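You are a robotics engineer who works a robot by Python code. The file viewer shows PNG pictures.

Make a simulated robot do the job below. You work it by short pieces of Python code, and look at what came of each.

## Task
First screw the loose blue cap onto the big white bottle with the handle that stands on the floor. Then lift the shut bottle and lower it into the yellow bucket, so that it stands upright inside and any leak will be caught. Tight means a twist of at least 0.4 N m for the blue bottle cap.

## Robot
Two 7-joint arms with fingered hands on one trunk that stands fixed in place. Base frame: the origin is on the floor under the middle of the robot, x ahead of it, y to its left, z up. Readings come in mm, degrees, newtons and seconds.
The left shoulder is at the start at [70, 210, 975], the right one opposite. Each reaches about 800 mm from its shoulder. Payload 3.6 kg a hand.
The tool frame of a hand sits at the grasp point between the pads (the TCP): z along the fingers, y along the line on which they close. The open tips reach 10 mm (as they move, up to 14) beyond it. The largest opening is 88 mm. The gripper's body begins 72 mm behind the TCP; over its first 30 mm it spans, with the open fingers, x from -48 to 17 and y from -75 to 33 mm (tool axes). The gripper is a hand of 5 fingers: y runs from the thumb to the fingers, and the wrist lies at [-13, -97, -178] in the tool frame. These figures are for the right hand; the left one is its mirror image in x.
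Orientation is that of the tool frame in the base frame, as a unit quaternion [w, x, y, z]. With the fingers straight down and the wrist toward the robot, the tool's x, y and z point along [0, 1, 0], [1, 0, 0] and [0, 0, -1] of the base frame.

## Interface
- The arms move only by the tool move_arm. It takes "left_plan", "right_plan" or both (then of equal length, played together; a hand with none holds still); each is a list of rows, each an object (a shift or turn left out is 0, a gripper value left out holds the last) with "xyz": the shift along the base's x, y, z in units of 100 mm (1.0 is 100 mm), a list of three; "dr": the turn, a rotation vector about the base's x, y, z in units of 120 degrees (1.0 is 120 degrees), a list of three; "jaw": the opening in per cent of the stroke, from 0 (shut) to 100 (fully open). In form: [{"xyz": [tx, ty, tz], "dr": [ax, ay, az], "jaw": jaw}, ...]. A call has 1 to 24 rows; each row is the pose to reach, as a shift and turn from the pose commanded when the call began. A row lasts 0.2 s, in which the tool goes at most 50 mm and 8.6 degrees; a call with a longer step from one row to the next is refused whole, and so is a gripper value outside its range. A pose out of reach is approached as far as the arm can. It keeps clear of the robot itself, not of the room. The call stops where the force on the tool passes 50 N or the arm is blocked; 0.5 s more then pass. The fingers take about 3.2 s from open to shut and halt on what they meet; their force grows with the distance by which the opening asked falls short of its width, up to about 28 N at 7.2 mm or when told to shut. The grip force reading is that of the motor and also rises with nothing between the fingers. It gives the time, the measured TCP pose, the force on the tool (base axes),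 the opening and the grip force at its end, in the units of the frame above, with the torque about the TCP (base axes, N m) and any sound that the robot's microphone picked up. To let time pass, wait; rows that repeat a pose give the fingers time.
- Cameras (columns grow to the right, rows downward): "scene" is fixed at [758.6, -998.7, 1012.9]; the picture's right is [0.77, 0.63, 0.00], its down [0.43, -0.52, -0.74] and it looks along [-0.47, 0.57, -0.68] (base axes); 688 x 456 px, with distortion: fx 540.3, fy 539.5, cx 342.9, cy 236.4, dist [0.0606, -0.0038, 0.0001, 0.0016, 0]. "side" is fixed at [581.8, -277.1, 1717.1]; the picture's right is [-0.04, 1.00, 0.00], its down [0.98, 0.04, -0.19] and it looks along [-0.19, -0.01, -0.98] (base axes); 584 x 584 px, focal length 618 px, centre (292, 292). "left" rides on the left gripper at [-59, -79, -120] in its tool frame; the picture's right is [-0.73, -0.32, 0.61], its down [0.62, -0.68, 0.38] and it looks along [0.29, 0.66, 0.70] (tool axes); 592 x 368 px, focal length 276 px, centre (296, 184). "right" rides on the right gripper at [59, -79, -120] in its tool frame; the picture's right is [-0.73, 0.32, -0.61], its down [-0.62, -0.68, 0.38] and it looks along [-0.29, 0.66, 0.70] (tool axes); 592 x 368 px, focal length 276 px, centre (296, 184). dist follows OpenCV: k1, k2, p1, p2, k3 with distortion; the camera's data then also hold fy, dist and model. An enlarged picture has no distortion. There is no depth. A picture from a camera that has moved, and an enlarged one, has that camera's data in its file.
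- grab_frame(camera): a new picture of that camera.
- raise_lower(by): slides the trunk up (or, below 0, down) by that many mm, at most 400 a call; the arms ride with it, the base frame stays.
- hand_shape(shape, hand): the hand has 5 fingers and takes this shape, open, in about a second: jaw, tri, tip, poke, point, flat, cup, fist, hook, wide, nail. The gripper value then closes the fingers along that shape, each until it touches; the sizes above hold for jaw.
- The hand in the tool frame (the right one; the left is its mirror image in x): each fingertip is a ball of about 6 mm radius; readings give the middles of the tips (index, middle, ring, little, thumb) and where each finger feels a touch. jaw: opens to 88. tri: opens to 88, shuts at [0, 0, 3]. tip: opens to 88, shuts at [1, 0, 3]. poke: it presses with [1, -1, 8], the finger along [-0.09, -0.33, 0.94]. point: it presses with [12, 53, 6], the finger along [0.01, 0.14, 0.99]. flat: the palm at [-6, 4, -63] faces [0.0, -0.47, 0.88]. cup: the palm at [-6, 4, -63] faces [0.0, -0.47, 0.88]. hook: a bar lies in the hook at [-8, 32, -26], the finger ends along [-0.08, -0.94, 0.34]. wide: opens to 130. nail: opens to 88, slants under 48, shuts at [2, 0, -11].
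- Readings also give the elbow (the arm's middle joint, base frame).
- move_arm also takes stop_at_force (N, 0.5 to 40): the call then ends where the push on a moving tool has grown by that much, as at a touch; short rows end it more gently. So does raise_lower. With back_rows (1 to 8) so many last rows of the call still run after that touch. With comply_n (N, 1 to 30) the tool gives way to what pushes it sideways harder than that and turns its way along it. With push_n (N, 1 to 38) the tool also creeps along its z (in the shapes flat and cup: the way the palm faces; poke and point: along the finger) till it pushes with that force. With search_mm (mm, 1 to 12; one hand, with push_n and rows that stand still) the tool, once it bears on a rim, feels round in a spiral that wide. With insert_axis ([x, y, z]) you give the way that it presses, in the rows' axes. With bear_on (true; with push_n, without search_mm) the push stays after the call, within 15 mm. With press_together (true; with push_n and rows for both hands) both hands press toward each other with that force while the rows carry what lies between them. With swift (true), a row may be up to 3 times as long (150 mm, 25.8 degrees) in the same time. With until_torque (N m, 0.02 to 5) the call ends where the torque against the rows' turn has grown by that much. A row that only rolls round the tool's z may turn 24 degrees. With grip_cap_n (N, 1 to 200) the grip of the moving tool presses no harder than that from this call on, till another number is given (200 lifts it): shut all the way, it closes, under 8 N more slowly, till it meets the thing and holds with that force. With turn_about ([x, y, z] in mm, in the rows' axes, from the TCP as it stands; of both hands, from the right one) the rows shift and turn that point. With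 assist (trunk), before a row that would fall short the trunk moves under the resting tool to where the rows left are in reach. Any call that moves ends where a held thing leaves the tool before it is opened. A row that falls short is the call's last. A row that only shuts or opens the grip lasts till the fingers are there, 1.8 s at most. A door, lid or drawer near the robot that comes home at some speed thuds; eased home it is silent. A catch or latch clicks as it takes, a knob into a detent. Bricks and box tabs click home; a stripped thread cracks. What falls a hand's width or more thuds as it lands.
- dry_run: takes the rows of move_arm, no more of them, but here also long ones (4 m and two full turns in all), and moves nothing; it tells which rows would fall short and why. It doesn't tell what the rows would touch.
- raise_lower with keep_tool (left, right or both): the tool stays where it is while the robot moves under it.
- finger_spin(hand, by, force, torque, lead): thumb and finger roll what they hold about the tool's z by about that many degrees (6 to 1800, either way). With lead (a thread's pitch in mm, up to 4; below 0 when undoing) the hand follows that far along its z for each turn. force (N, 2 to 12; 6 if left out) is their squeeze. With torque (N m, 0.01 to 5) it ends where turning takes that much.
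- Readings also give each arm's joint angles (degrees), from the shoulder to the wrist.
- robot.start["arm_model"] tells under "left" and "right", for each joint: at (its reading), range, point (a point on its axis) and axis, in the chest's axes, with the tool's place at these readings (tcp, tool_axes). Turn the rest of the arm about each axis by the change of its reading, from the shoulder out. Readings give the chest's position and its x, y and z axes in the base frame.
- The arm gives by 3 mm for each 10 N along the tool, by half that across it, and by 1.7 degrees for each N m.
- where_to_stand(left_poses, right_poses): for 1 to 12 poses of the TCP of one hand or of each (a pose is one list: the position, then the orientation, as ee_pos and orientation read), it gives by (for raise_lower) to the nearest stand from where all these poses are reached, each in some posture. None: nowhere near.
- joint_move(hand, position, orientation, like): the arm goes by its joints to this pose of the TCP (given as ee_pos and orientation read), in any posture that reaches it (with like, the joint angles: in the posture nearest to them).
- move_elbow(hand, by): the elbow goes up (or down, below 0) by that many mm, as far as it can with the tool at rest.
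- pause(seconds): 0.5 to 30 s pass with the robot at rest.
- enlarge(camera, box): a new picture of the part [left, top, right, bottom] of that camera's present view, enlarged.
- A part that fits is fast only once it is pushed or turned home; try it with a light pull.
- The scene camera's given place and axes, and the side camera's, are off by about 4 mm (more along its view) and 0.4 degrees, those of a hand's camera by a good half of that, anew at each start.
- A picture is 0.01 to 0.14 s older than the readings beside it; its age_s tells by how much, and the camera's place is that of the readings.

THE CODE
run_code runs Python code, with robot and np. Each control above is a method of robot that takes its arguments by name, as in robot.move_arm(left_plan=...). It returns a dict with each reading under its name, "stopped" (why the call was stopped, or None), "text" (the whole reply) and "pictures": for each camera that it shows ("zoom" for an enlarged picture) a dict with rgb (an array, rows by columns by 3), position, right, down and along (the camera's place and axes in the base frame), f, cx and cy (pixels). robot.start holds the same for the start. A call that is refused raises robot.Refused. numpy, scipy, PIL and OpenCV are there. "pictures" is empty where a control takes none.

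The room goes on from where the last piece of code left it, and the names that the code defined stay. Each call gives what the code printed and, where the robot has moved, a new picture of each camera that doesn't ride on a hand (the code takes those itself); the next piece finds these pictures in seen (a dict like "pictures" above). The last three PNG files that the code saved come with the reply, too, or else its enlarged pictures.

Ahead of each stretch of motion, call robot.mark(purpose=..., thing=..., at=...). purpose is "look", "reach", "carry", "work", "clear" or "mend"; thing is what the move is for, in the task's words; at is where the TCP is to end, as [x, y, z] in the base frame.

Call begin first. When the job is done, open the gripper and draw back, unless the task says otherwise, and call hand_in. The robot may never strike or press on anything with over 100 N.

Request:
begin()

```text
The code runs in /workdir/runs/start0.
time_s: 0.0
left_ee_pos: [341.3, -63.0, 558.0]
left_orientation: [-0.001, 0.707, 0.707, 0.001]
left_contact_force: [-0.4, -0.4, -0.7]
left_ft_torque: [0.0, 0.01, -0.02]
left_opening: 87.7
left_grasp_force: 0.0
left_shape: jaw
left_fingertips: [[-4.8, 49.2, 1.7], [8.8, 49.3, 3.2], [23.0, 50.6, -0.1], [35.2, 47.9, -14.8], [-0.1, -49.7, 1.9]]
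left_joint angles: [-9.0, -6.8, -48.2, 109.3, -36.8, -80.4, 42.0]
left_elbow: [42.0, 153.1, 676.0]
right_ee_pos: [266.1, -391.8, 517.5]
right_orientation: [0.0, 0.707, 0.708, 0.0]
right_contact_force: [-1.1, -0.2, 0.2]
right_ft_torque: [-0.01, 0.01, -0.01]
right_opening: 87.7
right_grasp_force: 0.1
right_shape: jaw
right_fingertips: [[5.3, 49.1, 2.4], [-9.2, 50.3, 2.5], [-23.2, 50.3, -0.5], [-36.1, 47.6, -16.1], [-0.1, -49.8, 1.2]]
right_joint angles: [-53.2, 39.1, 18.5, 119.2, 34.2, -34.0, 9.6]
right_elbow: [-99.7, -411.8, 814.9]
trunk travel left (down, up): [-511.0, 429.0]
chest position: [0.3, -1.0, 975.5]
chest axes: [[1.0, 0.0, -0.0003], [0.0, 1.0, 0.0016], [0.0003, -0.0016, 1.0]]
at 0 s; pictures: scene, side
```

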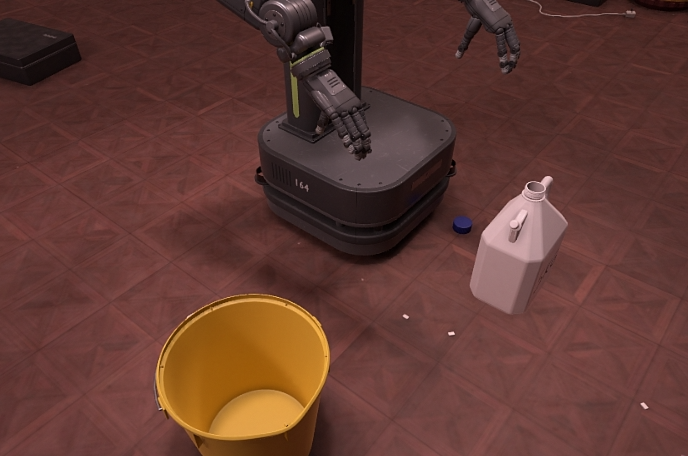

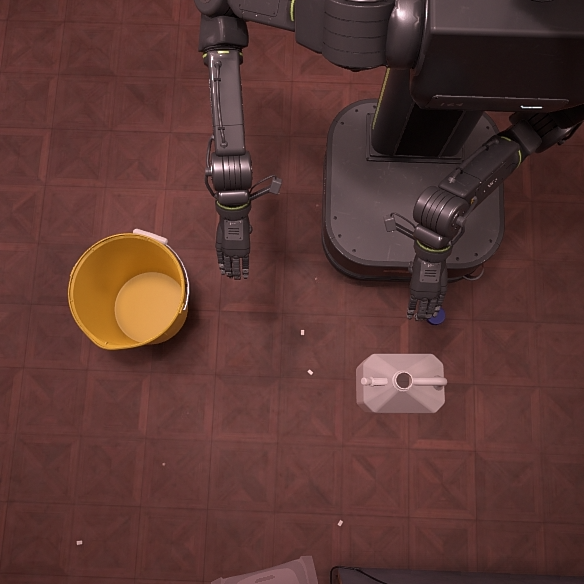

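```python
import json
print({k:v for k,v in robot.start.items() if k not in ('pictures','text')})
for c,p in robot.start['pictures'].items():
    print(c,{k:v for k,v in p.items() if k!='rgb'})
z1=robot.enlarge(camera='scene',box=[435,160,595,320])
z2=robot.enlarge(camera='side',box=[345,295,470,420])
z3=robot.enlarge(camera='side',box=[55,215,205,365])
print(z1['text'])
print({k:v for k,v in z1['pictures']['zoom'].items() if k!='rgb'}, z1['pictures']['zoom']['rgb'].shape)
```

```text
{'stopped': None, 'time_s': 0.0, 'left_ee_pos': [341.3, -63.0, 558.0], 'left_orientation': [-0.001, 0.707, 0.707, 0.001], 'left_contact_force': [-0.4, -0.4, -0.7], 'left_ft_torque': [0.0, 0.01, -0.02], 'left_opening': 87.7, 'left_grasp_force': 0.0, 'left_shape': 'jaw', 'left_fingertips': [[-4.8, 49.2, 1.7], [8.8, 49.3, 3.2], [23.0, 50.6, -0.1], [35.2, 47.9, -14.8], [-0.1, -49.7, 1.9]], 'left_joint angles': [-9.0, -6.8, -48.2, 109.3, -36.8, -80.4, 42.0], 'left_elbow': [42.0, 153.1, 676.0], 'right_ee_pos': [266.1, -391.8, 517.5], 'right_orientation': [0.0, 0.707, 0.708, 0.0], 'right_contact_force': [-1.1, -0.2, 0.2], 'right_ft_torque': [-0.01, 0.01, -0.01], 'right_opening': 87.7, 'right_grasp_force': 0.1, 'right_shape': 'jaw', 'right_fingertips': [[5.3, 49.1, 2.4], [-9.2, 50.3, 2.5], [-23.2, 50.3, -0.5], [-36.1, 47.6, -16.1], [-0.1, -49.8, 1.2]], 'right_joint angles': [-53.2, 39.1, 18.5, 119.2, 34.2, -34.0, 9.6], 'right_elbow': [-99.7, -411.8, 814.9], 'trunk travel left (down, up)': [-511.0, 429.0], 'chest position': [0.3, -1.0, 975.5], 'chest axes': [[1.0, 0.0, -0.0003], [0.0, 1.0, 0.0016], [0.0003, -0.0016, 1.0]], 'arm_model': {'left': {'at': [-8.95, -6.84, -48.21, 109.27, -36.8, -80.41, 41.99], 'range': [[-66.0, 170.0], [-23.0, 147.0], [-147.0, 147.0], [2.0, 144.0], [-164.0, 164.0], [-81.0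, 81.0], [-172.0, 172.0]], 'point': [[69.7, 143.9, -0.1], [69.7, 211.8, -0.2], [55.5, 200.7, -90.4], [42.0, 153.3, -301.4], [108.0, 81.4, -299.6], [243.8, -49.1, -238.3], [276.9, -49.2, -282.2]], 'axis': [[0.0, -1.0, 0.0016], [0.9879, -0.0002, -0.1553], [0.1542, 0.1207, 0.9806], [-0.7242, -0.6614, 0.1953], [-0.6854, 0.659, -0.3099], [-0.5342, -0.7442, -0.4011], [-0.6021, 0.0019, 0.7984]], 'slides': [False, False, False, False, False, False, False], 'tcp': [340.7, -62.1, -416.0], 'tool_axes': [[0.0001, 1.0, -0.0023], [1.0, -0.0001, 0.0004], [0.0004, -0.0023, -1.0]]}, 'right': {'at': [-53.2, 39.06, 18.47, 119.25, 34.23, -33.96, 9.61], 'range': [[-66.0, 170.0], [-23.0, 147.0], [-147.0, 147.0], [2.0, 144.0], [-164.0, 164.0], [-81.0, 81.0], [-172.0, 172.0]], 'point': [[69.7, -140.8, 0.4], [69.7, -208.7, 0.5], [12.5, -266.8, -42.2], [-99.8, -409.5, -160.6], [-17.7, -420.4, -212.3], [168.3, -402.0, -277.8], [201.4, -402.1, -321.7]], 'axis': [[0.0, -1.0, 0.0016], [-0.5993, 0.0013, 0.8005], [-0.6216, -0.6309, -0.4643], [0.2886, -0.7355, 0.613], [0.9391, 0.0927, -0.3309], [0.1337, -0.9856, 0.1033], [0.6021, -0.002, -0.7984]], 'slides': [False, False, False, False, False, False, False], 'tcp': [265.2, -389.9, -455.6], 'tool_axes': [[-0.0005, 1.0, -0.0028], [1.0, 0.0005, 0.0003], [0.0003, -0.0028, -1.0]]}}}
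scene {'position': array([ 758.6, -998.7, 1012.9]), 'right': array([0.7749, 0.6321, 0.    ]), 'down': array([ 0.4271, -0.5235, -0.7372]), 'along': array([-0.466 ,  0.5713, -0.6756]), 'f': 540.3, 'cx': 342.9, 'cy': 236.4, 'fy': 539.5, 'dist': array([ 0.0606, -0.0038,  0.0001,  0.0016,  0.    ]), 'model': 'radial', 'age_s': 0.091}
right {'position': array([ 185.8, -332.9,  638.1]), 'right': array([ 0.3236, -0.7257,  0.6071]), 'down': array([-0.6816, -0.6239, -0.3824]), 'along': array([ 0.6563, -0.2901, -0.6965]), 'f': 275.6, 'cx': 296.0, 'cy': 184.0, 'age_s': 0.094}
left {'position': array([ 261.2, -125.4,  677.8]), 'right': array([-0.3223, -0.7248, -0.6089]), 'down': array([-0.6805,  0.6245, -0.3832]), 'along': array([ 0.658 ,  0.2909, -0.6945]), 'f': 275.6, 'cx': 296.0, 'cy': 184.0, 'age_s': 0.119}
side {'position': array([ 581.8, -277.1, 1717.1]), 'right': array([-0.0364,  0.9993,  0.    ]), 'down': array([ 0.9809,  0.0357, -0.1914]), 'along': array([-0.1913, -0.007 , -0.9815]), 'f': 618.5, 'cx': 292.0, 'cy': 292.0, 'age_s': 0.096}
2.83 times; it has an f, cx and cy of its own
{'position': array([ 758.6, -998.7, 1012.9]), 'right': array([0.7749, 0.6321, 0.    ]), 'down': array([ 0.4271, -0.5235, -0.7372]), 'along': array([-0.466 ,  0.5713, -0.6756]), 'f': 1530.3, 'cx': -137.8, 'cy': 215.9, 'age_s': 0.091} (452, 688, 3)
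at 0 s; pictures: 002_zoom.png, 003_zoom.png, 004_zoom.png
```

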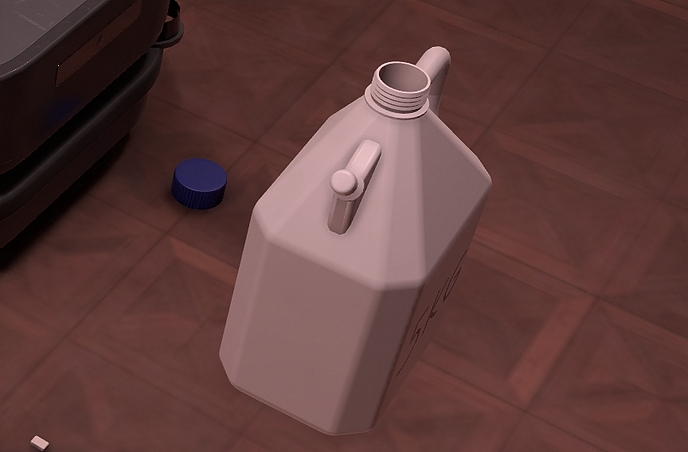

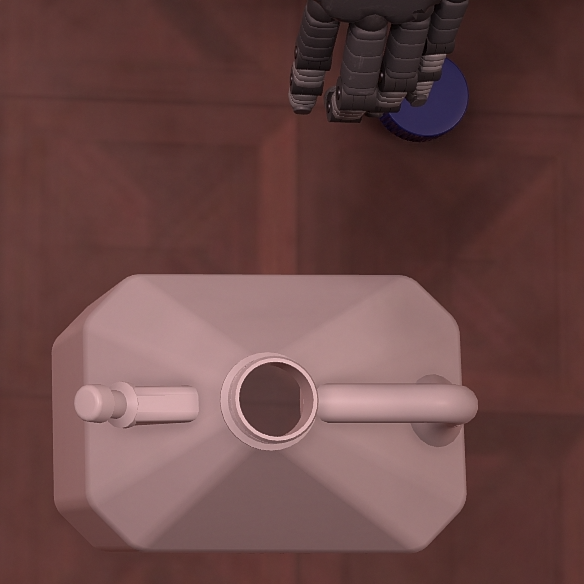

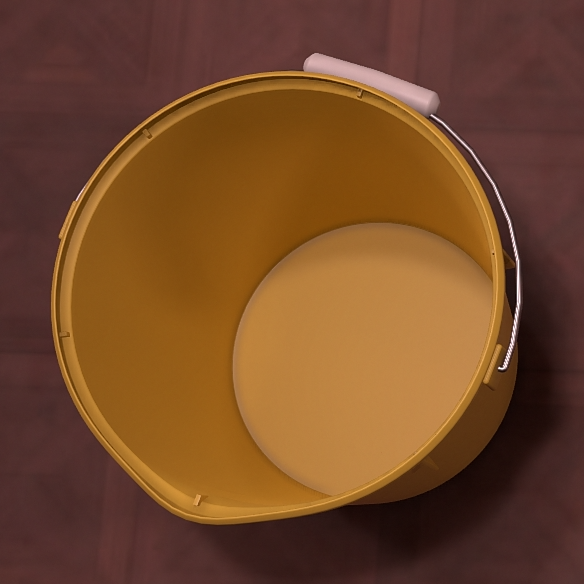

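```python
from PIL import Image
import cv2
from scipy.spatial.transform import Rotation as Rot
np.set_printoptions(precision=1,suppress=True)
def ray(p,u,v):
    if 'dist' in p and p.get('dist') is not None:
        K=np.array([[p['f'],0,p['cx']],[0,p.get('fy',p['f']),p['cy']],[0,0,1.]])
        x,y=cv2.undistortPoints(np.array([[[u,v]]],float),K,np.array(p['dist'],float))[0,0]
    else:
        x,y=(u-p['cx'])/p['f'],(v-p['cy'])/p['f']
    d=np.array(p['right'])*x+np.array(p['down'])*y+np.array(p['along'])
    return np.array(p['position'],float),d/np.linalg.norm(d)
def atz(p,u,v,z):
    o,d=ray(p,u,v); return o+d*(z-o[2])/d[2]
def tri(*obs):
    A=np.zeros((3,3));b=np.zeros(3);rs=[ray(*o) for o in obs]
    for o,d in rs:
        M=np.eye(3)-np.outer(d,d);A+=M;b+=M@o
    X=np.linalg.solve(A,b)
    return X,[round(float(np.linalg.norm(np.cross(X-o,d))),1) for o,d in rs]
def proj(p,X):
    q=np.atleast_2d(np.array(X,float))-np.array(p['position'])
    z=q@np.array(p['along']);x=q@np.array(p['right'])/z;y=q@np.array(p['down'])/z
    if p.get('dist') is not None:
        k1,k2,p1,p2,k3=p['dist'];r2=x*x+y*y;f=1+k1*r2+k2*r2*r2
        x,y=x*f+2*p1*x*y+p2*(r2+2*x*x),y*f+p1*(r2+2*y*y)+2*p2*x*y
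    return np.stack([x*p['f']+p['cx'],y*p.get('fy',p['f'])+p['cy']],-1)
Z1,Z2,Z3=[z['pictures']['zoom'] for z in (z1,z2,z3)]
print('neck',tri((Z1,402,77),(Z2,276.5,401)))
print('cap top',tri((Z1,200,175),(Z2,424,93)))
print('spout',tri((Z1,344,181),(Z2,92,402)))
L=robot.grab_frame(camera='left')['pictures']['left'];R=robot.grab_frame(camera='right')['pictures']['right']
Image.fromarray(L['rgb']).resize((1184,736),Image.LANCZOS).save('l.png');Image.fromarray(R['rgb']).resize((1184,736),Image.LANCZOS).save('r.png')
z4=robot.enlarge(camera='scene',box=[130,280,360,456]);Z4=z4['pictures']['zoom'];Image.fromarray(Z4['rgb']).save('b.png')
```

```text
neck (array([497.4, -28.8, 312.5]), [5.2, 5.2])
cap top (array([294.3, 113. ,   8. ]), [5.2, 5.2])
spout (array([ 499.9, -112. ,  267. ]), [3.9, 3.9])
at 0 s; pictures: l.png, r.png, b.png
```

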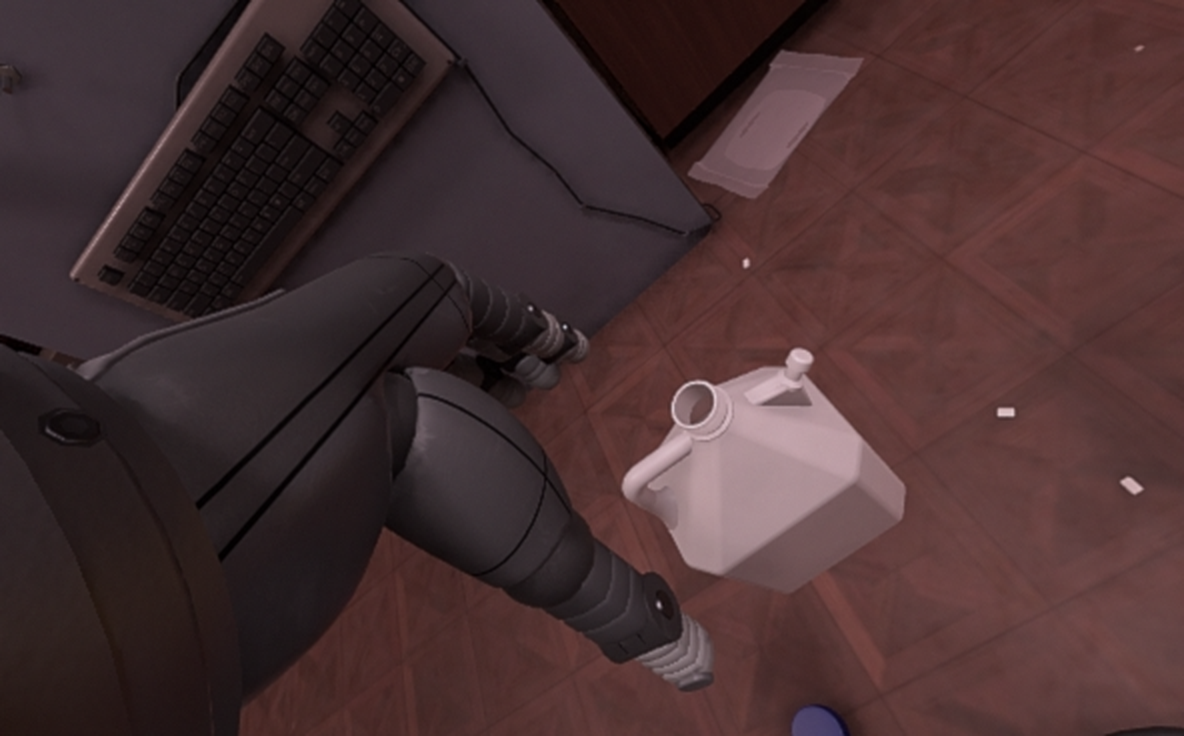

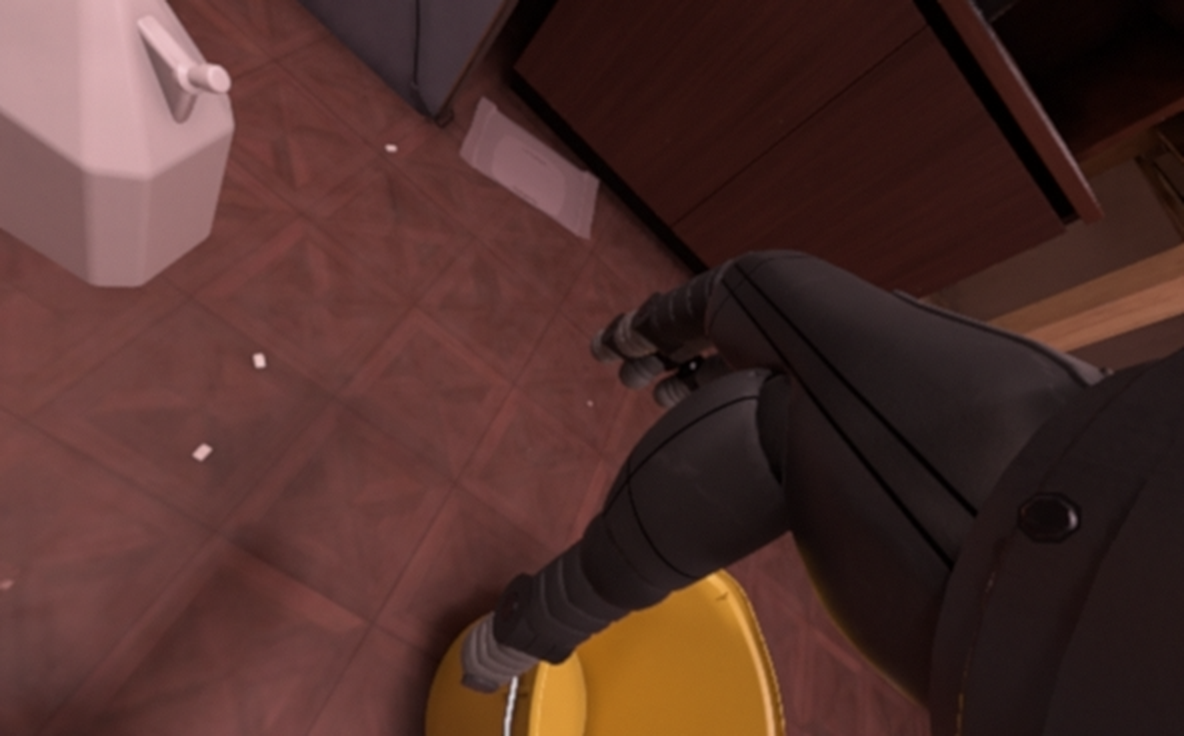

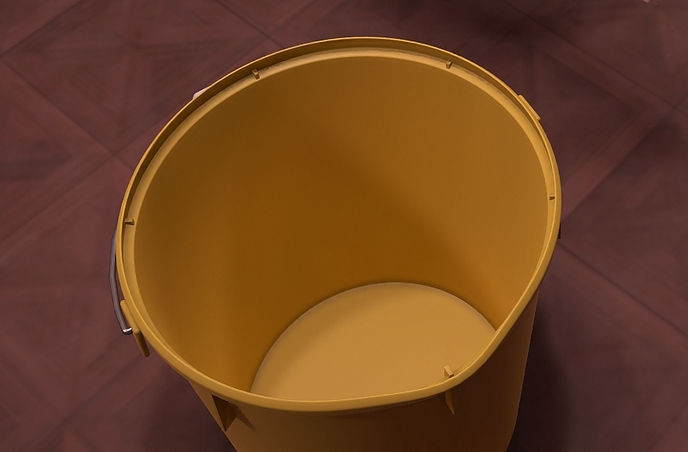

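```python
ZL1=robot.enlarge(camera='left',box=[290,160,470,305])['pictures']['zoom']
ZR1=robot.enlarge(camera='right',box=[0,0,240,150])['pictures']['zoom']
ZS=robot.enlarge(camera='scene',box=[495,168,575,248])['pictures']['zoom']
for n,p in (('a',ZL1),('b',ZR1),('c',ZS)):
    im=Image.fromarray(p['rgb']);im.resize((im.width*2,im.height*2),Image.LANCZOS).save(n+'.png')
S0=robot.start['pictures']['scene'];D0=robot.start['pictures']['side'];L0=L;R0=R
def blob(p,u,v,r=6):
    g=p['rgb'][:,:,1].astype(float);u=int(round(u));v=int(round(v))
    w=g[v-r:v+r+1,u-r:u+r+1];bg=np.median(w);w=np.clip(w-bg-(w.max()-bg)*.25,0,None)
    yy,xx=np.mgrid[v-r:v+r+1,u-r:u+r+1];return (w*xx).sum()/w.sum(),(w*yy).sum()/w.sum()
for nm,p,pts in (('scene',S0,[(405,316),(451,333),(644,405)]),('side',D0,[(302,332),(310,372),(340,523),(79,543)]),('left',L0,[(565,243),(503,206),(373,131),(569,24)]),('right',R0,[(101,226),(130,180),(195,74)])):
    for q in pts:
        b=blob(p,*q);print(nm,np.array(b),atz(p,*b,3))
```

```text
scene [405.4 316.1] [ 354.6 -268.5    3. ]
scene [451. 333.] [ 463.6 -243.2    3. ]
scene [643.9 405.2] [ 854.2 -152.5    3. ]
side [302.  331.9] [ 360.1 -257.3    3. ]
side [309.9 371.7] [ 469.5 -231.9    3. ]
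side [339.8 522.7] [ 861.3 -141.     3. ]
side [ 78.9 542.2] [ 934.7 -822.5    3. ]
left [565.4 242.3] [ 359.1 -266.     3. ]
left [502.6 205.7] [ 468.6 -241.5    3. ]
left [372.6 131.1] [ 858.1 -151.4    3. ]
left [569.1  23.7] [ 722.3 -621.7    3. ]
right [100.6 225.6] [ 359.5 -263.2    3. ]
right [129.3 179.9] [ 468.3 -238.     3. ]
right [195.1  73.6] [ 858.6 -145.9    3. ]
at 0 s; pictures: a.png, b.png, c.png
```

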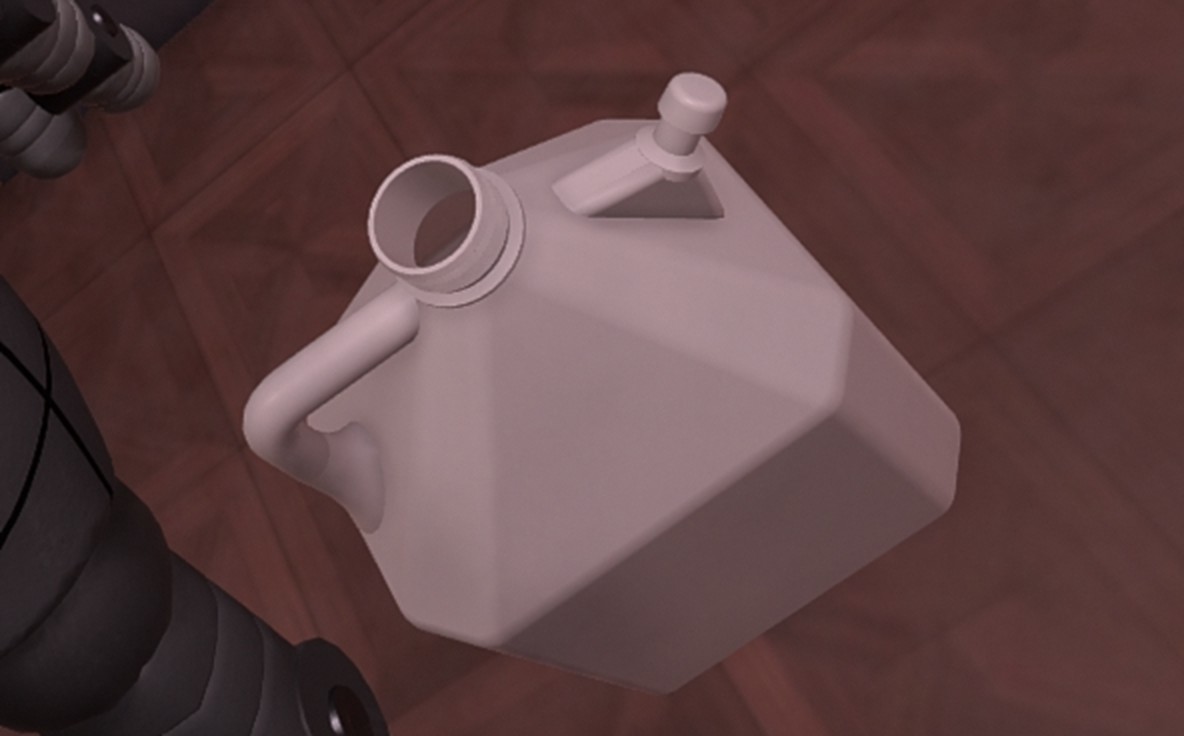

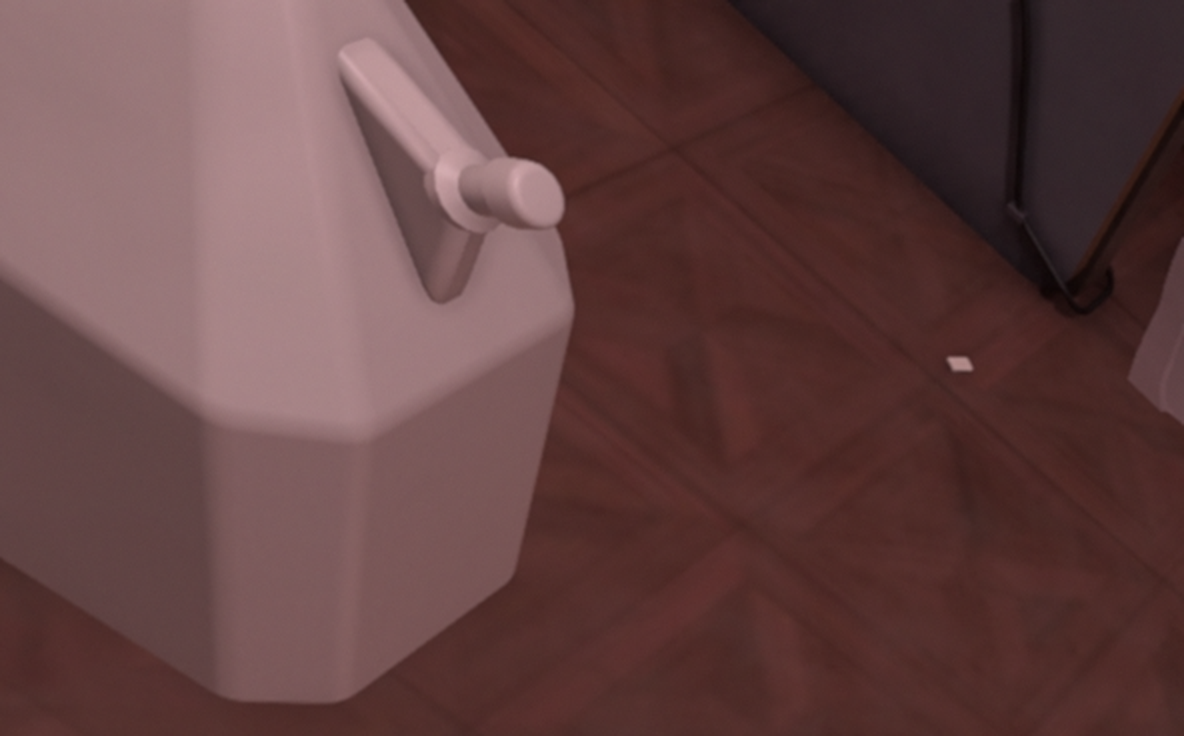

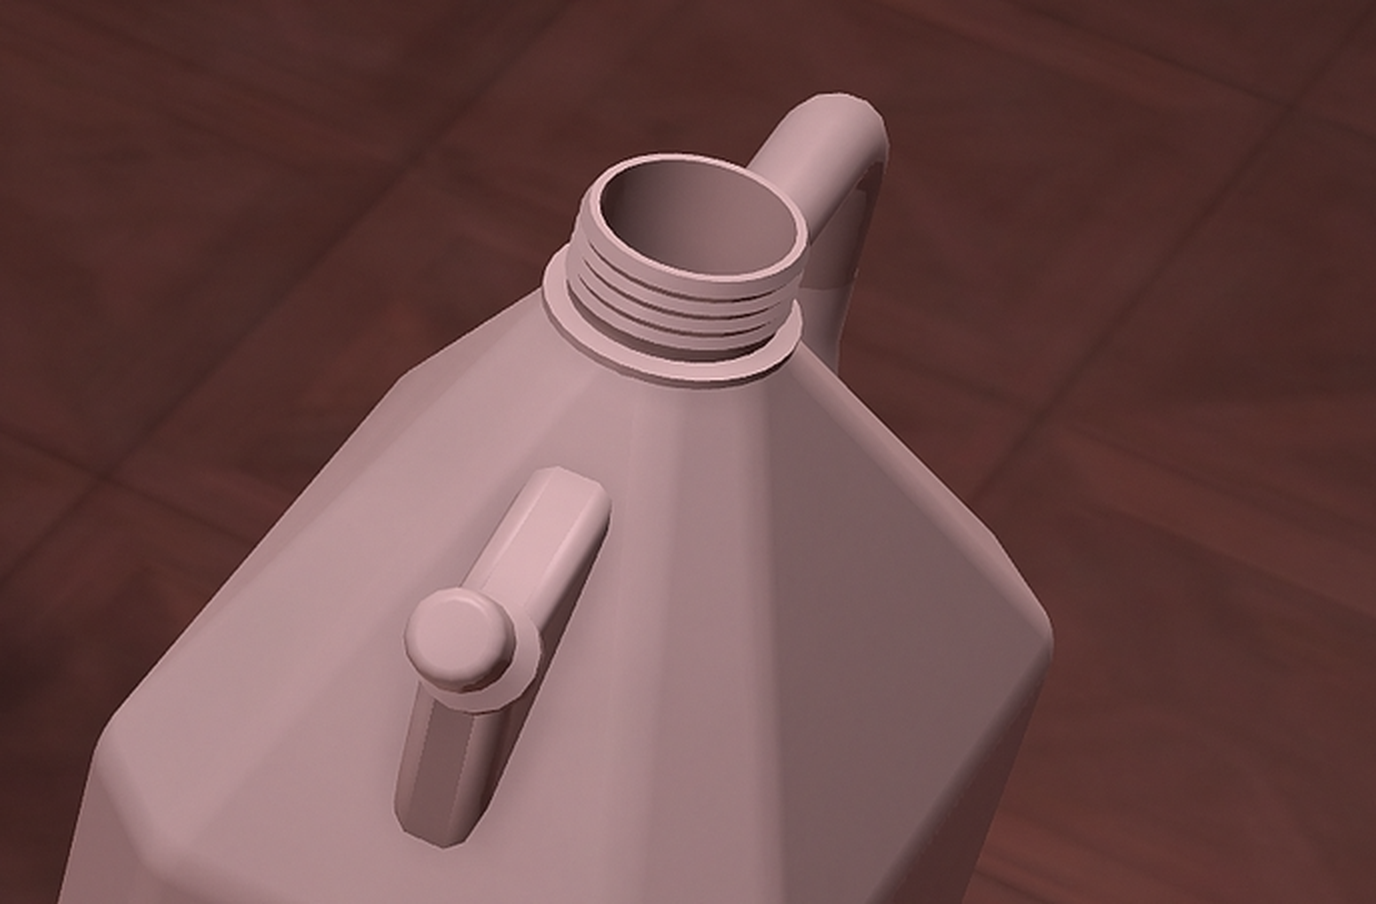

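```python
from scipy.optimize import least_squares
def cam(p,name):
    q=dict(p);q['cam']=name;return q
S0=cam(S0,'scene');D0=cam(D0,'side');L0=cam(L0,'left');R0=cam(R0,'right')
Z1=cam(Z1,'scene');Z2=cam(Z2,'side');Z3=cam(Z3,'side');Z4=cam(Z4,'scene');ZL1=cam(ZL1,'left');ZR1=cam(ZR1,'right');ZS=cam(ZS,'scene')
CAMS=['scene','side','left','right'];COR={c:np.zeros(6) for c in CAMS}
def cor(p,c=None):
    c=COR[p['cam']] if c is None else c
    M=np.array([p['right'],p['down'],p['along']],float).T
    M2=M@Rot.from_rotvec(np.radians(c[3:])).as_matrix()
    q=dict(p);q['position']=np.array(p['position'])+M@c[:3];q['right'],q['down'],q['along']=M2.T;return q
def B(p,u,v):
    a,b=blob(p,u,v);return (p,a+.5,b+.5)
OBS={
 'c1':[B(S0,405,316),B(D0,302,332),B(L0,565,243),B(R0,101,226)],
 'c2':[B(S0,451,333),B(D0,310,372),B(L0,503,206),B(R0,130,180)],
 'c3':[B(S0,644,405),B(D0,340,523),B(L0,373,131),B(R0,195,74)],
 'neck':[(ZS,698.5/2,217/2),(Z2,276.5,401.5),(ZL1,426/2,215/2)],
 'spout':[(ZS,455/2,635/2),(Z2,88,403),(ZL1,697/2,94/2),(ZR1,537/2,194/2)],
}
ZP={'c1':(3,1.5),'c2':(3,1.5),'c3':(3,1.5)}
FIX={}
def BA(verbose=True):
    names=list(OBS);X0=np.concatenate([tri(*OBS[n])[0] if n not in FIX else FIX[n][0] for n in names])
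    def res(x):
        r=[];cc={c:x[6*i:6*i+6] for i,c in enumerate(CAMS)}
        for c in CAMS:
            s=np.array([3,3,5,.3,.3,.3])*(1 if c in('scene','side') else .55);r+=list(cc[c]/s)
        for j,n in enumerate(names):
            X=x[24+3*j:27+3*j]
            for p,u,v in OBS[n]:
                o,d=ray(cor(p,cc[p['cam']]),u,v);r+=list(np.cross(X-o,d)/(0.35+np.linalg.norm(X-o)*0.0003))
            if n in ZP:r.append((X[2]-ZP[n][0])/ZP[n][1])
            if n in FIX:r+=list((X-FIX[n][0])/FIX[n][1])
        return np.array(r)
    s=least_squares(res,np.r_[np.zeros(24),X0],loss='soft_l1',f_scale=2,diff_step=None)
    P={}
    for i,c in enumerate(CAMS):COR[c]=s.x[6*i:6*i+6]
    for j,n in enumerate(names):
        P[n]=s.x[24+3*j:27+3*j]
        if verbose:print(n,P[n],T(*OBS[n])[1] if len(OBS[n])>1 else '')
    if verbose:print({c:np.round(COR[c],2).tolist() for c in CAMS})
    return P
def T(*obs):return tri(*[(cor(p),u,v) for p,u,v in obs])
def AZ(p,u,v,z):return atz(cor(p),u,v,z)
P=BA()
print('cap',T((Z1,200,175),(Z2,424,93)))
print('bucket ribs',T((Z3,147,133),(Z4,130,222)),T((Z3,360,92),(Z4,256,74)),T((Z3,199,500),(Z4,552,197)),T((Z3,64,334),(Z4,448,371)),T((Z3,494,254),(Z4,449,64)))
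```

```text
c1 [ 358.9 -265.9    2.6] [0.2, 0.4, 0.2, 0.2]
c2 [ 468. -241.    3.] [0.1, 0.1, 0.2, 0.2]
c3 [ 858.2 -150.2    2.7] [0.2, 0.1, 0.2, 0.3]
neck [499.6 -39.2 320.6] [0.4, 0.6, 0.5]
spout [ 502.1 -123.6  276.9] [0.0, 0.2, 0.3, 0.2]
{'scene': [1.25, 0.34, 1.34, 0.02, 0.13, 0.02], 'side': [-1.83, -1.01, 4.96, 0.06, -0.28, -0.0], 'left': [-1.18, -0.32, -1.84, -0.01, -0.09, -0.05], 'right': [0.23, 0.04, -0.41, -0.1, 0.09, -0.02]}
cap (array([299.1,  99.6,  21.8]), [0.1, 0.1])
bucket ribs (array([ 206.5, -785.8,  254.4]), [0.8, 0.8]) (array([ 175.1, -654.7,  254.3]), [0.8, 0.8]) (array([ 459.7, -681.3,  399.9]), [11.7, 11.7]) (array([ 404.6, -771.6,  328.1]), [59.9, 59.9]) (array([ 275.3, -563.3,  255.7]), [0.3, 0.3])
at 0 s; pictures: none, as the robot has not moved
```

```python
print(T((Z3,199,500),(Z4,448,371)),T((Z3,415,454),(Z4,552,197)))
def circ(pts):
    pts=np.array(pts)[:,:2];A=np.c_[2*pts,np.ones(len(pts))];s=np.linalg.lstsq(A,(pts**2).sum(1),rcond=None)[0];r=np.sqrt(s[2]+s[0]**2+s[1]**2)
    return s[:2],round(r,1),np.linalg.norm(pts-s[:2],axis=1)-r
for z in (255,260,265,270):
    print(z,'rim side',circ([AZ(Z3,*q,z) for q in [(52,310),(280,71),(505,285),(140,123),(440,126),(440,440),(70,395)]]),'scene',circ([AZ(Z4,*q,z) for q in [(116,250),(355,37),(562,200),(180,108),(490,73),(160,355)]]))
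print('bottom',circ([AZ(Z3,*q,5) for q in [(233,365),(380,222),(280,260),(470,253),(270,462),(330,495)]]),circ([AZ(Z4,*q,5) for q in [(251,388),(290,325),(395,282),(470,305),(493,327)]]))
# cap
print('cap',circ([AZ(Z1,*q,22) for q in [(173,175),(227,177),(200,159),(200,193)]]),circ([AZ(Z2,*q,22) for q in [(468,95),(425,135),(455,125),(455,62),(392,122)]]))
print('cap bottom',AZ(Z1,198,209,0),AZ(Z1,200,193,22))
# bottle
print('shoulder -x,-y a',T((ZL1,835/2,405/2),(ZR1,208/2,415/2)))
print('shoulder -x,-y b',T((ZL1,850/2,303/2),(ZR1,362/2,437/2)))
print('floor',AZ(ZL1,955/2,505/2,0),AZ(ZL1,668/2,693/2,0),AZ(ZR1,228/2,698/2,0),AZ(ZR1,345/2,700/2,0),AZ(ZR1,514/2,578/2,0))
print('outline z=190',[AZ(Z2,*q,190) for q in [(132,275),(405,276),(460,322),(466,502),(420,549),(140,550),(90,502),(85,322)]])
print('handle',T((Z2,458,403),(ZS,838/2,140/2),(ZL1,277/2,415/2)),T((Z2,335,403),(ZL1,392/2,315/2)))
print('neck',circ([AZ(ZL1,u/2,v/2,320.6) for u,v in [(369,222),(432,154),(483,205),(420,276),(385,176),(470,250)]]))
print('flange',T((ZS,672/2,305/2),(Z2,269,401)))
print('handle w',AZ(Z2,400,384,280)-AZ(Z2,400,422,280))
```

```text
(array([ 434.4, -731.9,  254.4]), [0.2, 0.2]) (array([ 402.3, -602.3,  254.6]), [0.7, 0.7])
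255 rim side (array([ 302.1, -695. ]), np.float64(140.4), array([-0.5, -0.6, -0.3,  0.1,  0.9, -0.3,  0.7])) scene (array([ 300.5, -690.7]), np.float64(140.9), array([-0.8, -0.1,  0.9,  1.3, -1.1, -0.1]))
260 rim side (array([ 303. , -693.6]), np.float64(139.9), array([-0.5, -0.6, -0.3,  0.1,  0.9, -0.3,  0.7])) scene (array([ 303.6, -692.7]), np.float64(140.0), array([-0.8, -0.1,  0.9,  1.3, -1.1, -0.1]))
265 rim side (array([ 304. , -692.2]), np.float64(139.5), array([-0.5, -0.6, -0.3,  0.1,  0.9, -0.3,  0.7])) scene (array([ 306.6, -694.7]), np.float64(139.1), array([-0.8, -0.1,  0.9,  1.3, -1.1, -0.1]))
270 rim side (array([ 304.9, -690.7]), np.float64(139.0), array([-0.5, -0.6, -0.3,  0.1,  0.9, -0.3,  0.7])) scene (array([ 309.6, -696.8]), np.float64(138.1), array([-0.8, -0.1,  0.9,  1.2, -1.1, -0.1]))
bottom (array([ 303.9, -692.7]), np.float64(102.1), array([-0.4, -0.6,  0.4,  0.4,  0.8, -0.6])) (array([ 304.6, -693.7]), np.float64(101.7), array([-0. ,  0.1, -0. , -0. ,  0.1]))
cap (array([299.8,  98.3]), np.float64(26.2), array([ 0.3,  0.3, -0.3, -0.3])) (array([298.1,  99.2]), np.float64(26.3), array([-0.1, -0.4,  0.3, -0. ,  0.2]))
cap bottom [313.3  77.7   0. ] [312.8  75.9  22. ]
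shoulder -x,-y a (array([429.5, -91.9, 188.9]), [0.7, 0.7])
shoulder -x,-y b (array([ 455.4, -116.4,  187.7]), [0.5, 0.5])
floor [433.7 -93.1   0. ] [429.2  57.    0. ] [436.2 -86.7   0. ] [ 462.8 -111.2    0. ] [ 555.9 -108.7    0. ]
outline z=190 [array([429.5, -92.2, 190. ]), array([424.7,  51.2, 190. ]), array([447.8,  79.9, 190. ]), array([540.7,  82.1, 190. ]), array([565.5,  58.1, 190. ]), array([571.4, -86.3, 190. ]), array([ 548. , -112.5,  190. ]), array([ 455.1, -116.5,  190. ])]
handle (array([496.2,  53.6, 283.7]), [2.8, 0.1, 2.8]) (array([498. ,  -4.5, 288.4]), [0.1, 0.1])
neck (array([500. , -39.2]), np.float64(20.2), array([-0.6, -0.3, -0.5, -0.1,  0.8,  0.7]))
flange (array([499.1, -38.6, 299.9]), [0.2, 0.2])
handle w [-18.5   0.1   0. ]
at 0 s; pictures: none, as the robot has not moved
```

```python
def zoom(c,box,name=None,k=2,gain=1.0):
    p=cam(robot.enlarge(camera=c,box=[int(b) for b in box])['pictures']['zoom'],c)
    if name:save(p,name,k,gain)
    return p
def save(p,name,k=2,gain=1.0):
    a=p['rgb']
    if gain!=1:a=(255*(a/255.)**(1/gain)).astype(np.uint8)
    im=Image.fromarray(a);im.resize((im.width*k,im.height*k),Image.LANCZOS).save(name+'.png')
def grab(c,name=None,k=2,gain=1.0):
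    p=cam(robot.grab_frame(camera=c)['pictures'][c],c)
    if name:save(p,name,k,gain)
    return p
ZB1=zoom('scene',[240,80,500,265],'a',gain=1.6)
ZB2=zoom('side',[310,90,560,340],'b',gain=1.6)
ZB3=zoom('scene',[455,235,585,320],'c',gain=1.2)
```

```text
at 0 s; pictures: a.png, b.png, c.png
```

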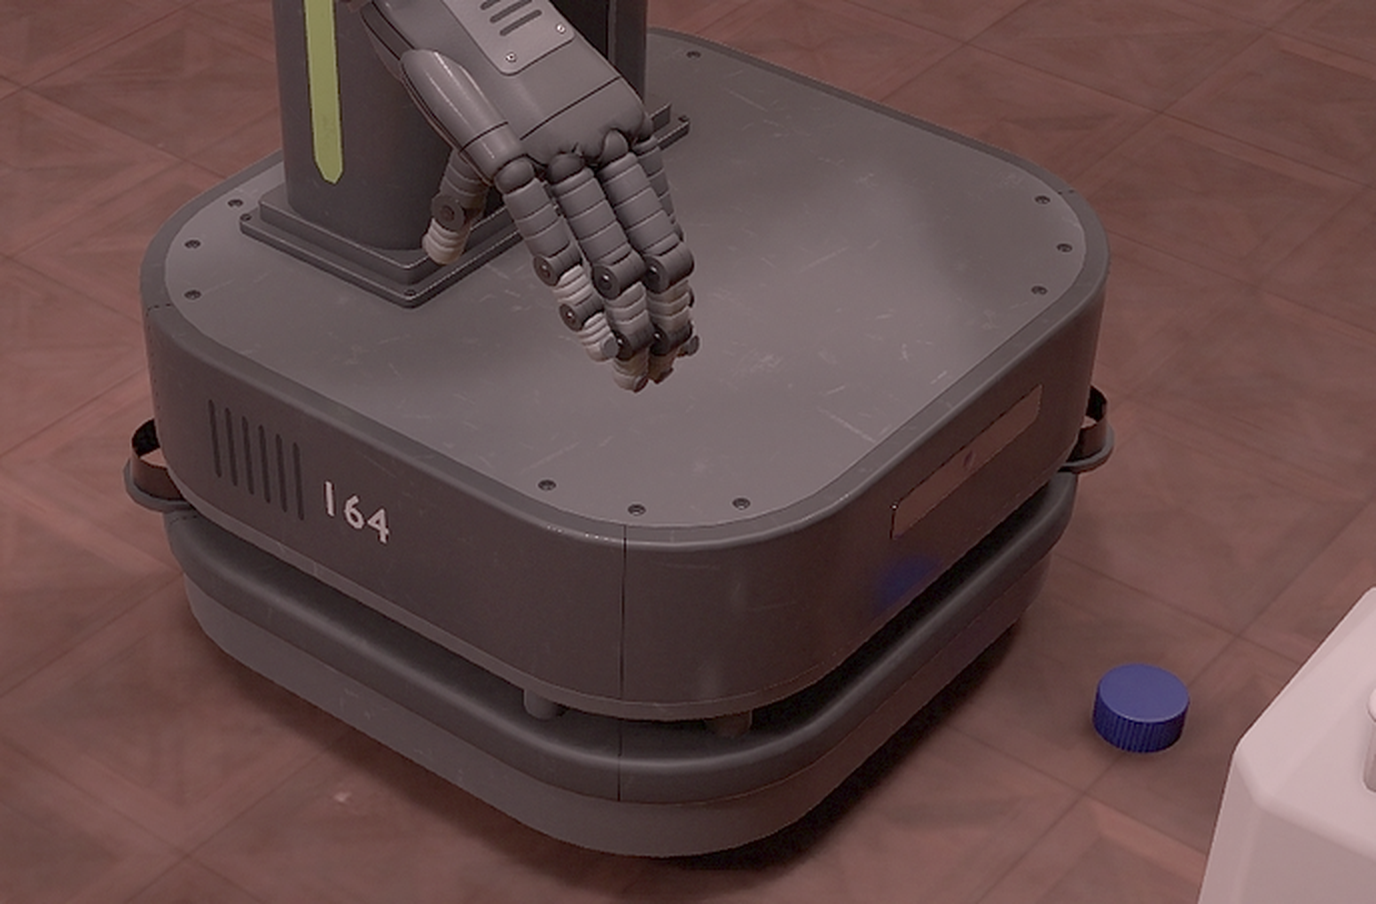

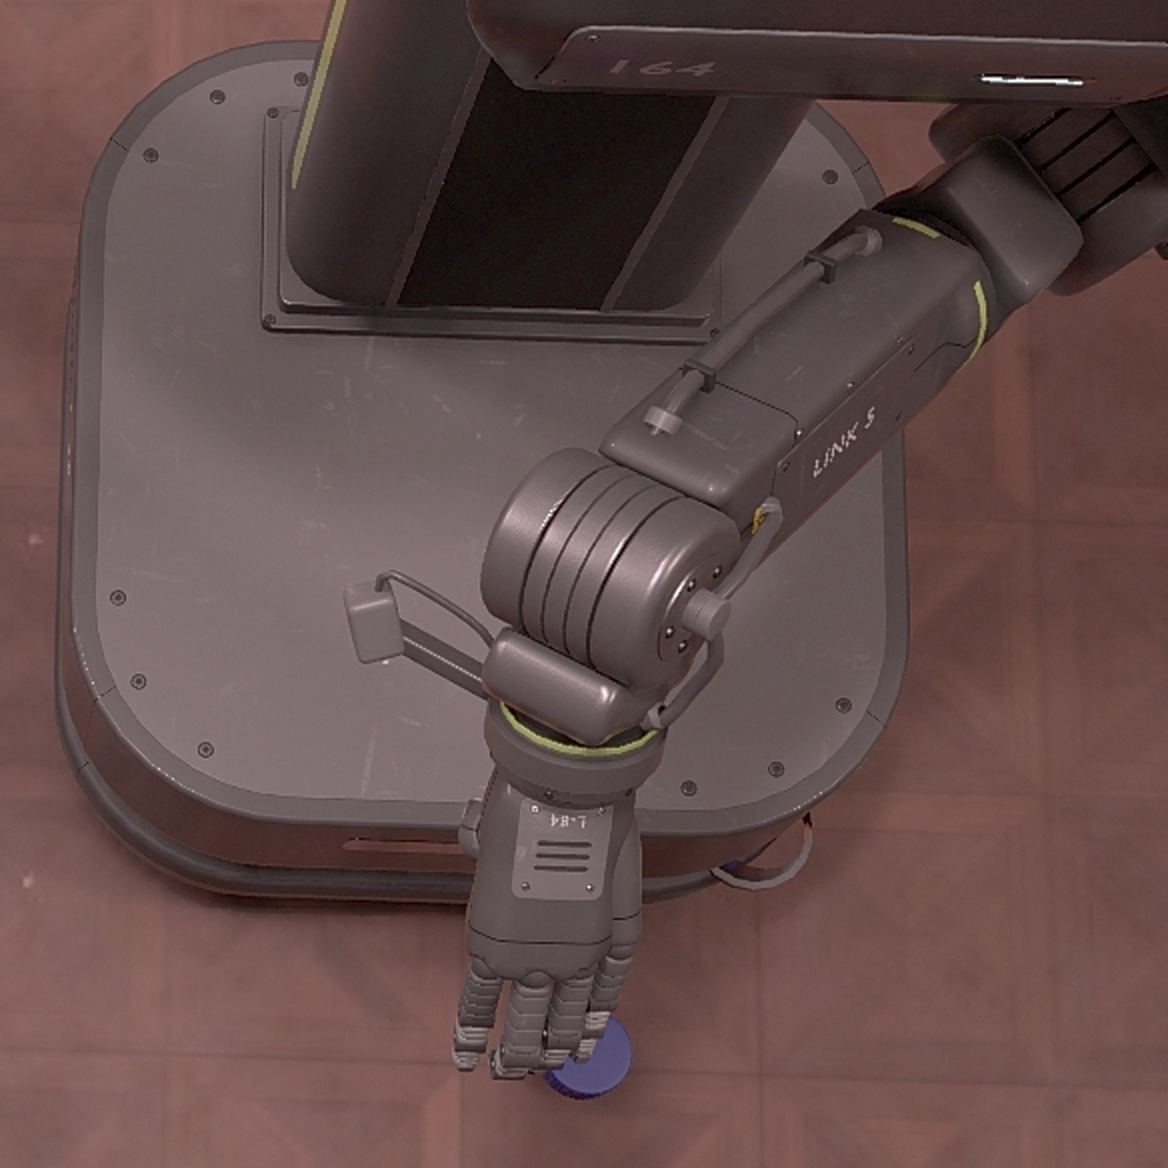

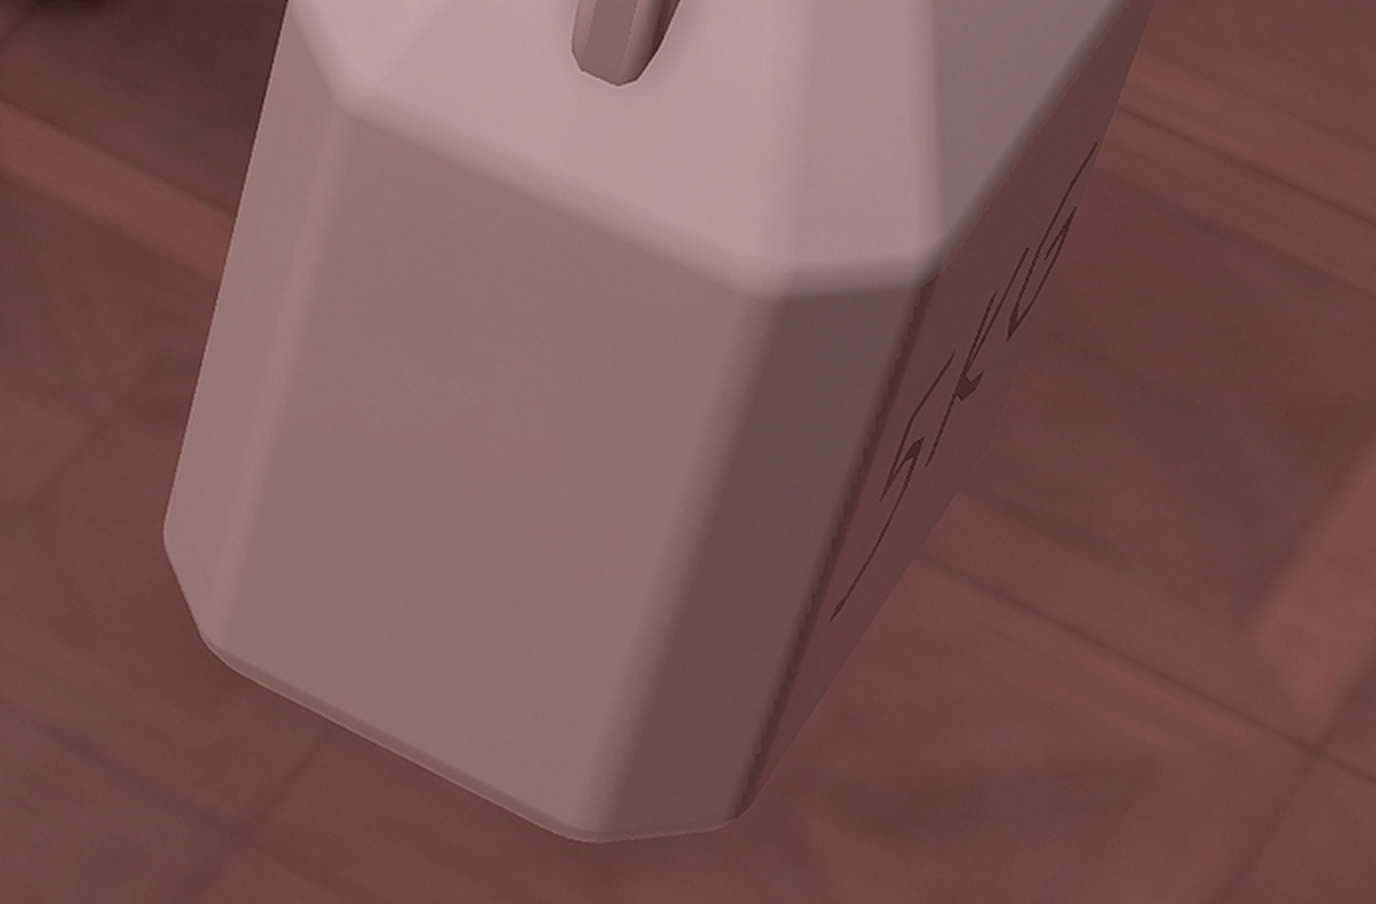

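```python
for i,(a,b) in enumerate([((546.5,485),(118,598)),((637,510),(139,681)),((741,503),(206,750)),((1039,290),(689,788)),((1064.5,247),(776.5,769)),((1042,200),(843.5,705)),((193,294),(151,155)),((192,244),(218,97)),((235,203),(301,79)),((693,54),(830,177))]):
    OBS['s%d'%i]=[(ZB1,a[0]/2,a[1]/2),(ZB2,b[0]/2,b[1]/2)]
P=BA()
zt=P['s0'][2]
print('front edge',AZ(ZB2,400/2,829/2,zt-5),AZ(ZB2,670/2,839/2,zt-5),AZ(ZB2,800/2,812/2,zt-5),AZ(ZB2,885/2,730/2,zt-5),AZ(ZB2,910/2,600/2,zt-5))
print('bumper',AZ(ZB2,400/2,900/2,70))
print('lidar',T((ZB1,1112/2,452/2),(ZB2,790/2,880/2)))
print('foot',T((ZB3,165/2,538/2),(ZR1,228/2,698/2),(ZL1,953/2,505/2)),T((ZB3,218/2,655/2),(ZR1,345/2,700/2),(ZL1,960/2,425/2)),T((ZB3,592/2,841/2),(ZR1,514/2,578/2)))
print('shoulder',T((ZB3,348/2,100/2),(ZL1,850/2,303/2),(ZR1,362/2,437/2)),T((ZB3,765/2,288/2),(ZR1,572/2,312/2),(Z2,90,502)))
for z in (0,5,10):print(z,AZ(ZB3,400/2,752/2,z),AZ(Z2,53,420,z),AZ(ZR1,430/2,642/2,z),'| -x side',AZ(ZL1,800/2,606/2,z),AZ(ZR1,100/2,620/2,z))
```

```text
c1 [ 358.6 -266.2    2.6] [0.2, 0.4, 0.1, 0.2]
c2 [ 467.7 -241.4    3. ] [0.1, 0.2, 0.3, 0.2]
c3 [ 857.6 -150.9    3. ] [0.1, 0.3, 0.1, 0.3]
neck [499.4 -39.5 320.6] [0.5, 0.7, 0.5]
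spout [ 501.9 -123.9  276.9] [0.1, 0.2, 0.3, 0.2]
s0 [ 102.3 -196.4  246. ] [0.1, 0.1]
s1 [ 147.8 -184.2  245.6] [0.3, 0.3]
s2 [ 183.8 -148.6  246. ] [0.1, 0.1]
s3 [195.7 103.1 246.5] [0.3, 0.3]
s4 [183.9 148.8 246.7] [0.4, 0.4]
s5 [147.8 184.8 245.8] [0.5, 0.5]
s6 [-150.5 -184.   246.2] [0.2, 0.2]
s7 [-186.5 -148.2  245.7] [0.6, 0.6]
s8 [-198.3 -102.8  246.1] [0.4, 0.4]
s9 [-105.5  183.   255. ] [21.1, 21.1]
{'scene': [2.56, 1.94, 0.68, 0.08, 0.05, -0.02], 'side': [-0.93, -1.54, 5.97, 0.05, -0.31, 0.13], 'left': [-1.07, -0.24, -2.0, 0.02, -0.06, -0.03], 'right': [0.26, 0.28, -0.67, -0.12, 0.11, -0.0]}
front edge [221.7 -46.3 241. ] [222.3  94.3 241. ] [205.6 162.3 241. ] [159.7 207.9 241. ] [ 87.9 223.1 241. ]
bumper [222.5 -19.2  70. ]
lidar (array([208.1, 199.9,  93. ]), [0.1, 0.1])
foot (array([430.1, -93.3,  14.8]), [0.2, 0.5, 0.3]) (array([ 456.5, -116.1,   12.7]), [0.3, 0.5, 0.8]) (array([ 548.1, -113.5,   13.8]), [0.5, 0.5])
shoulder (array([ 455.5, -116.7,  187. ]), [0.1, 0.5, 0.5]) (array([ 547.5, -113. ,  187.2]), [0.6, 0.3, 0.4])
0 [ 499.5 -104.5    0. ] [ 497.2 -114.6    0. ] [ 505.7 -111.5   -0. ] | -x side [431.4 -15.1   0. ] [433.3 -39.7   0. ]
5 [ 500.8 -108.9    5. ] [ 497.5 -115.1    5. ] [ 503.2 -113.2    5. ] | -x side [430.1 -15.9   5. ] [431.3 -42.    5. ]
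10 [ 502.1 -113.3   10. ] [ 497.7 -115.5   10. ] [ 500.7 -115.    10. ] | -x side [428.8 -16.7  10. ] [429.4 -44.3  10. ]
at 0 s; pictures: none, as the robot has not moved
```

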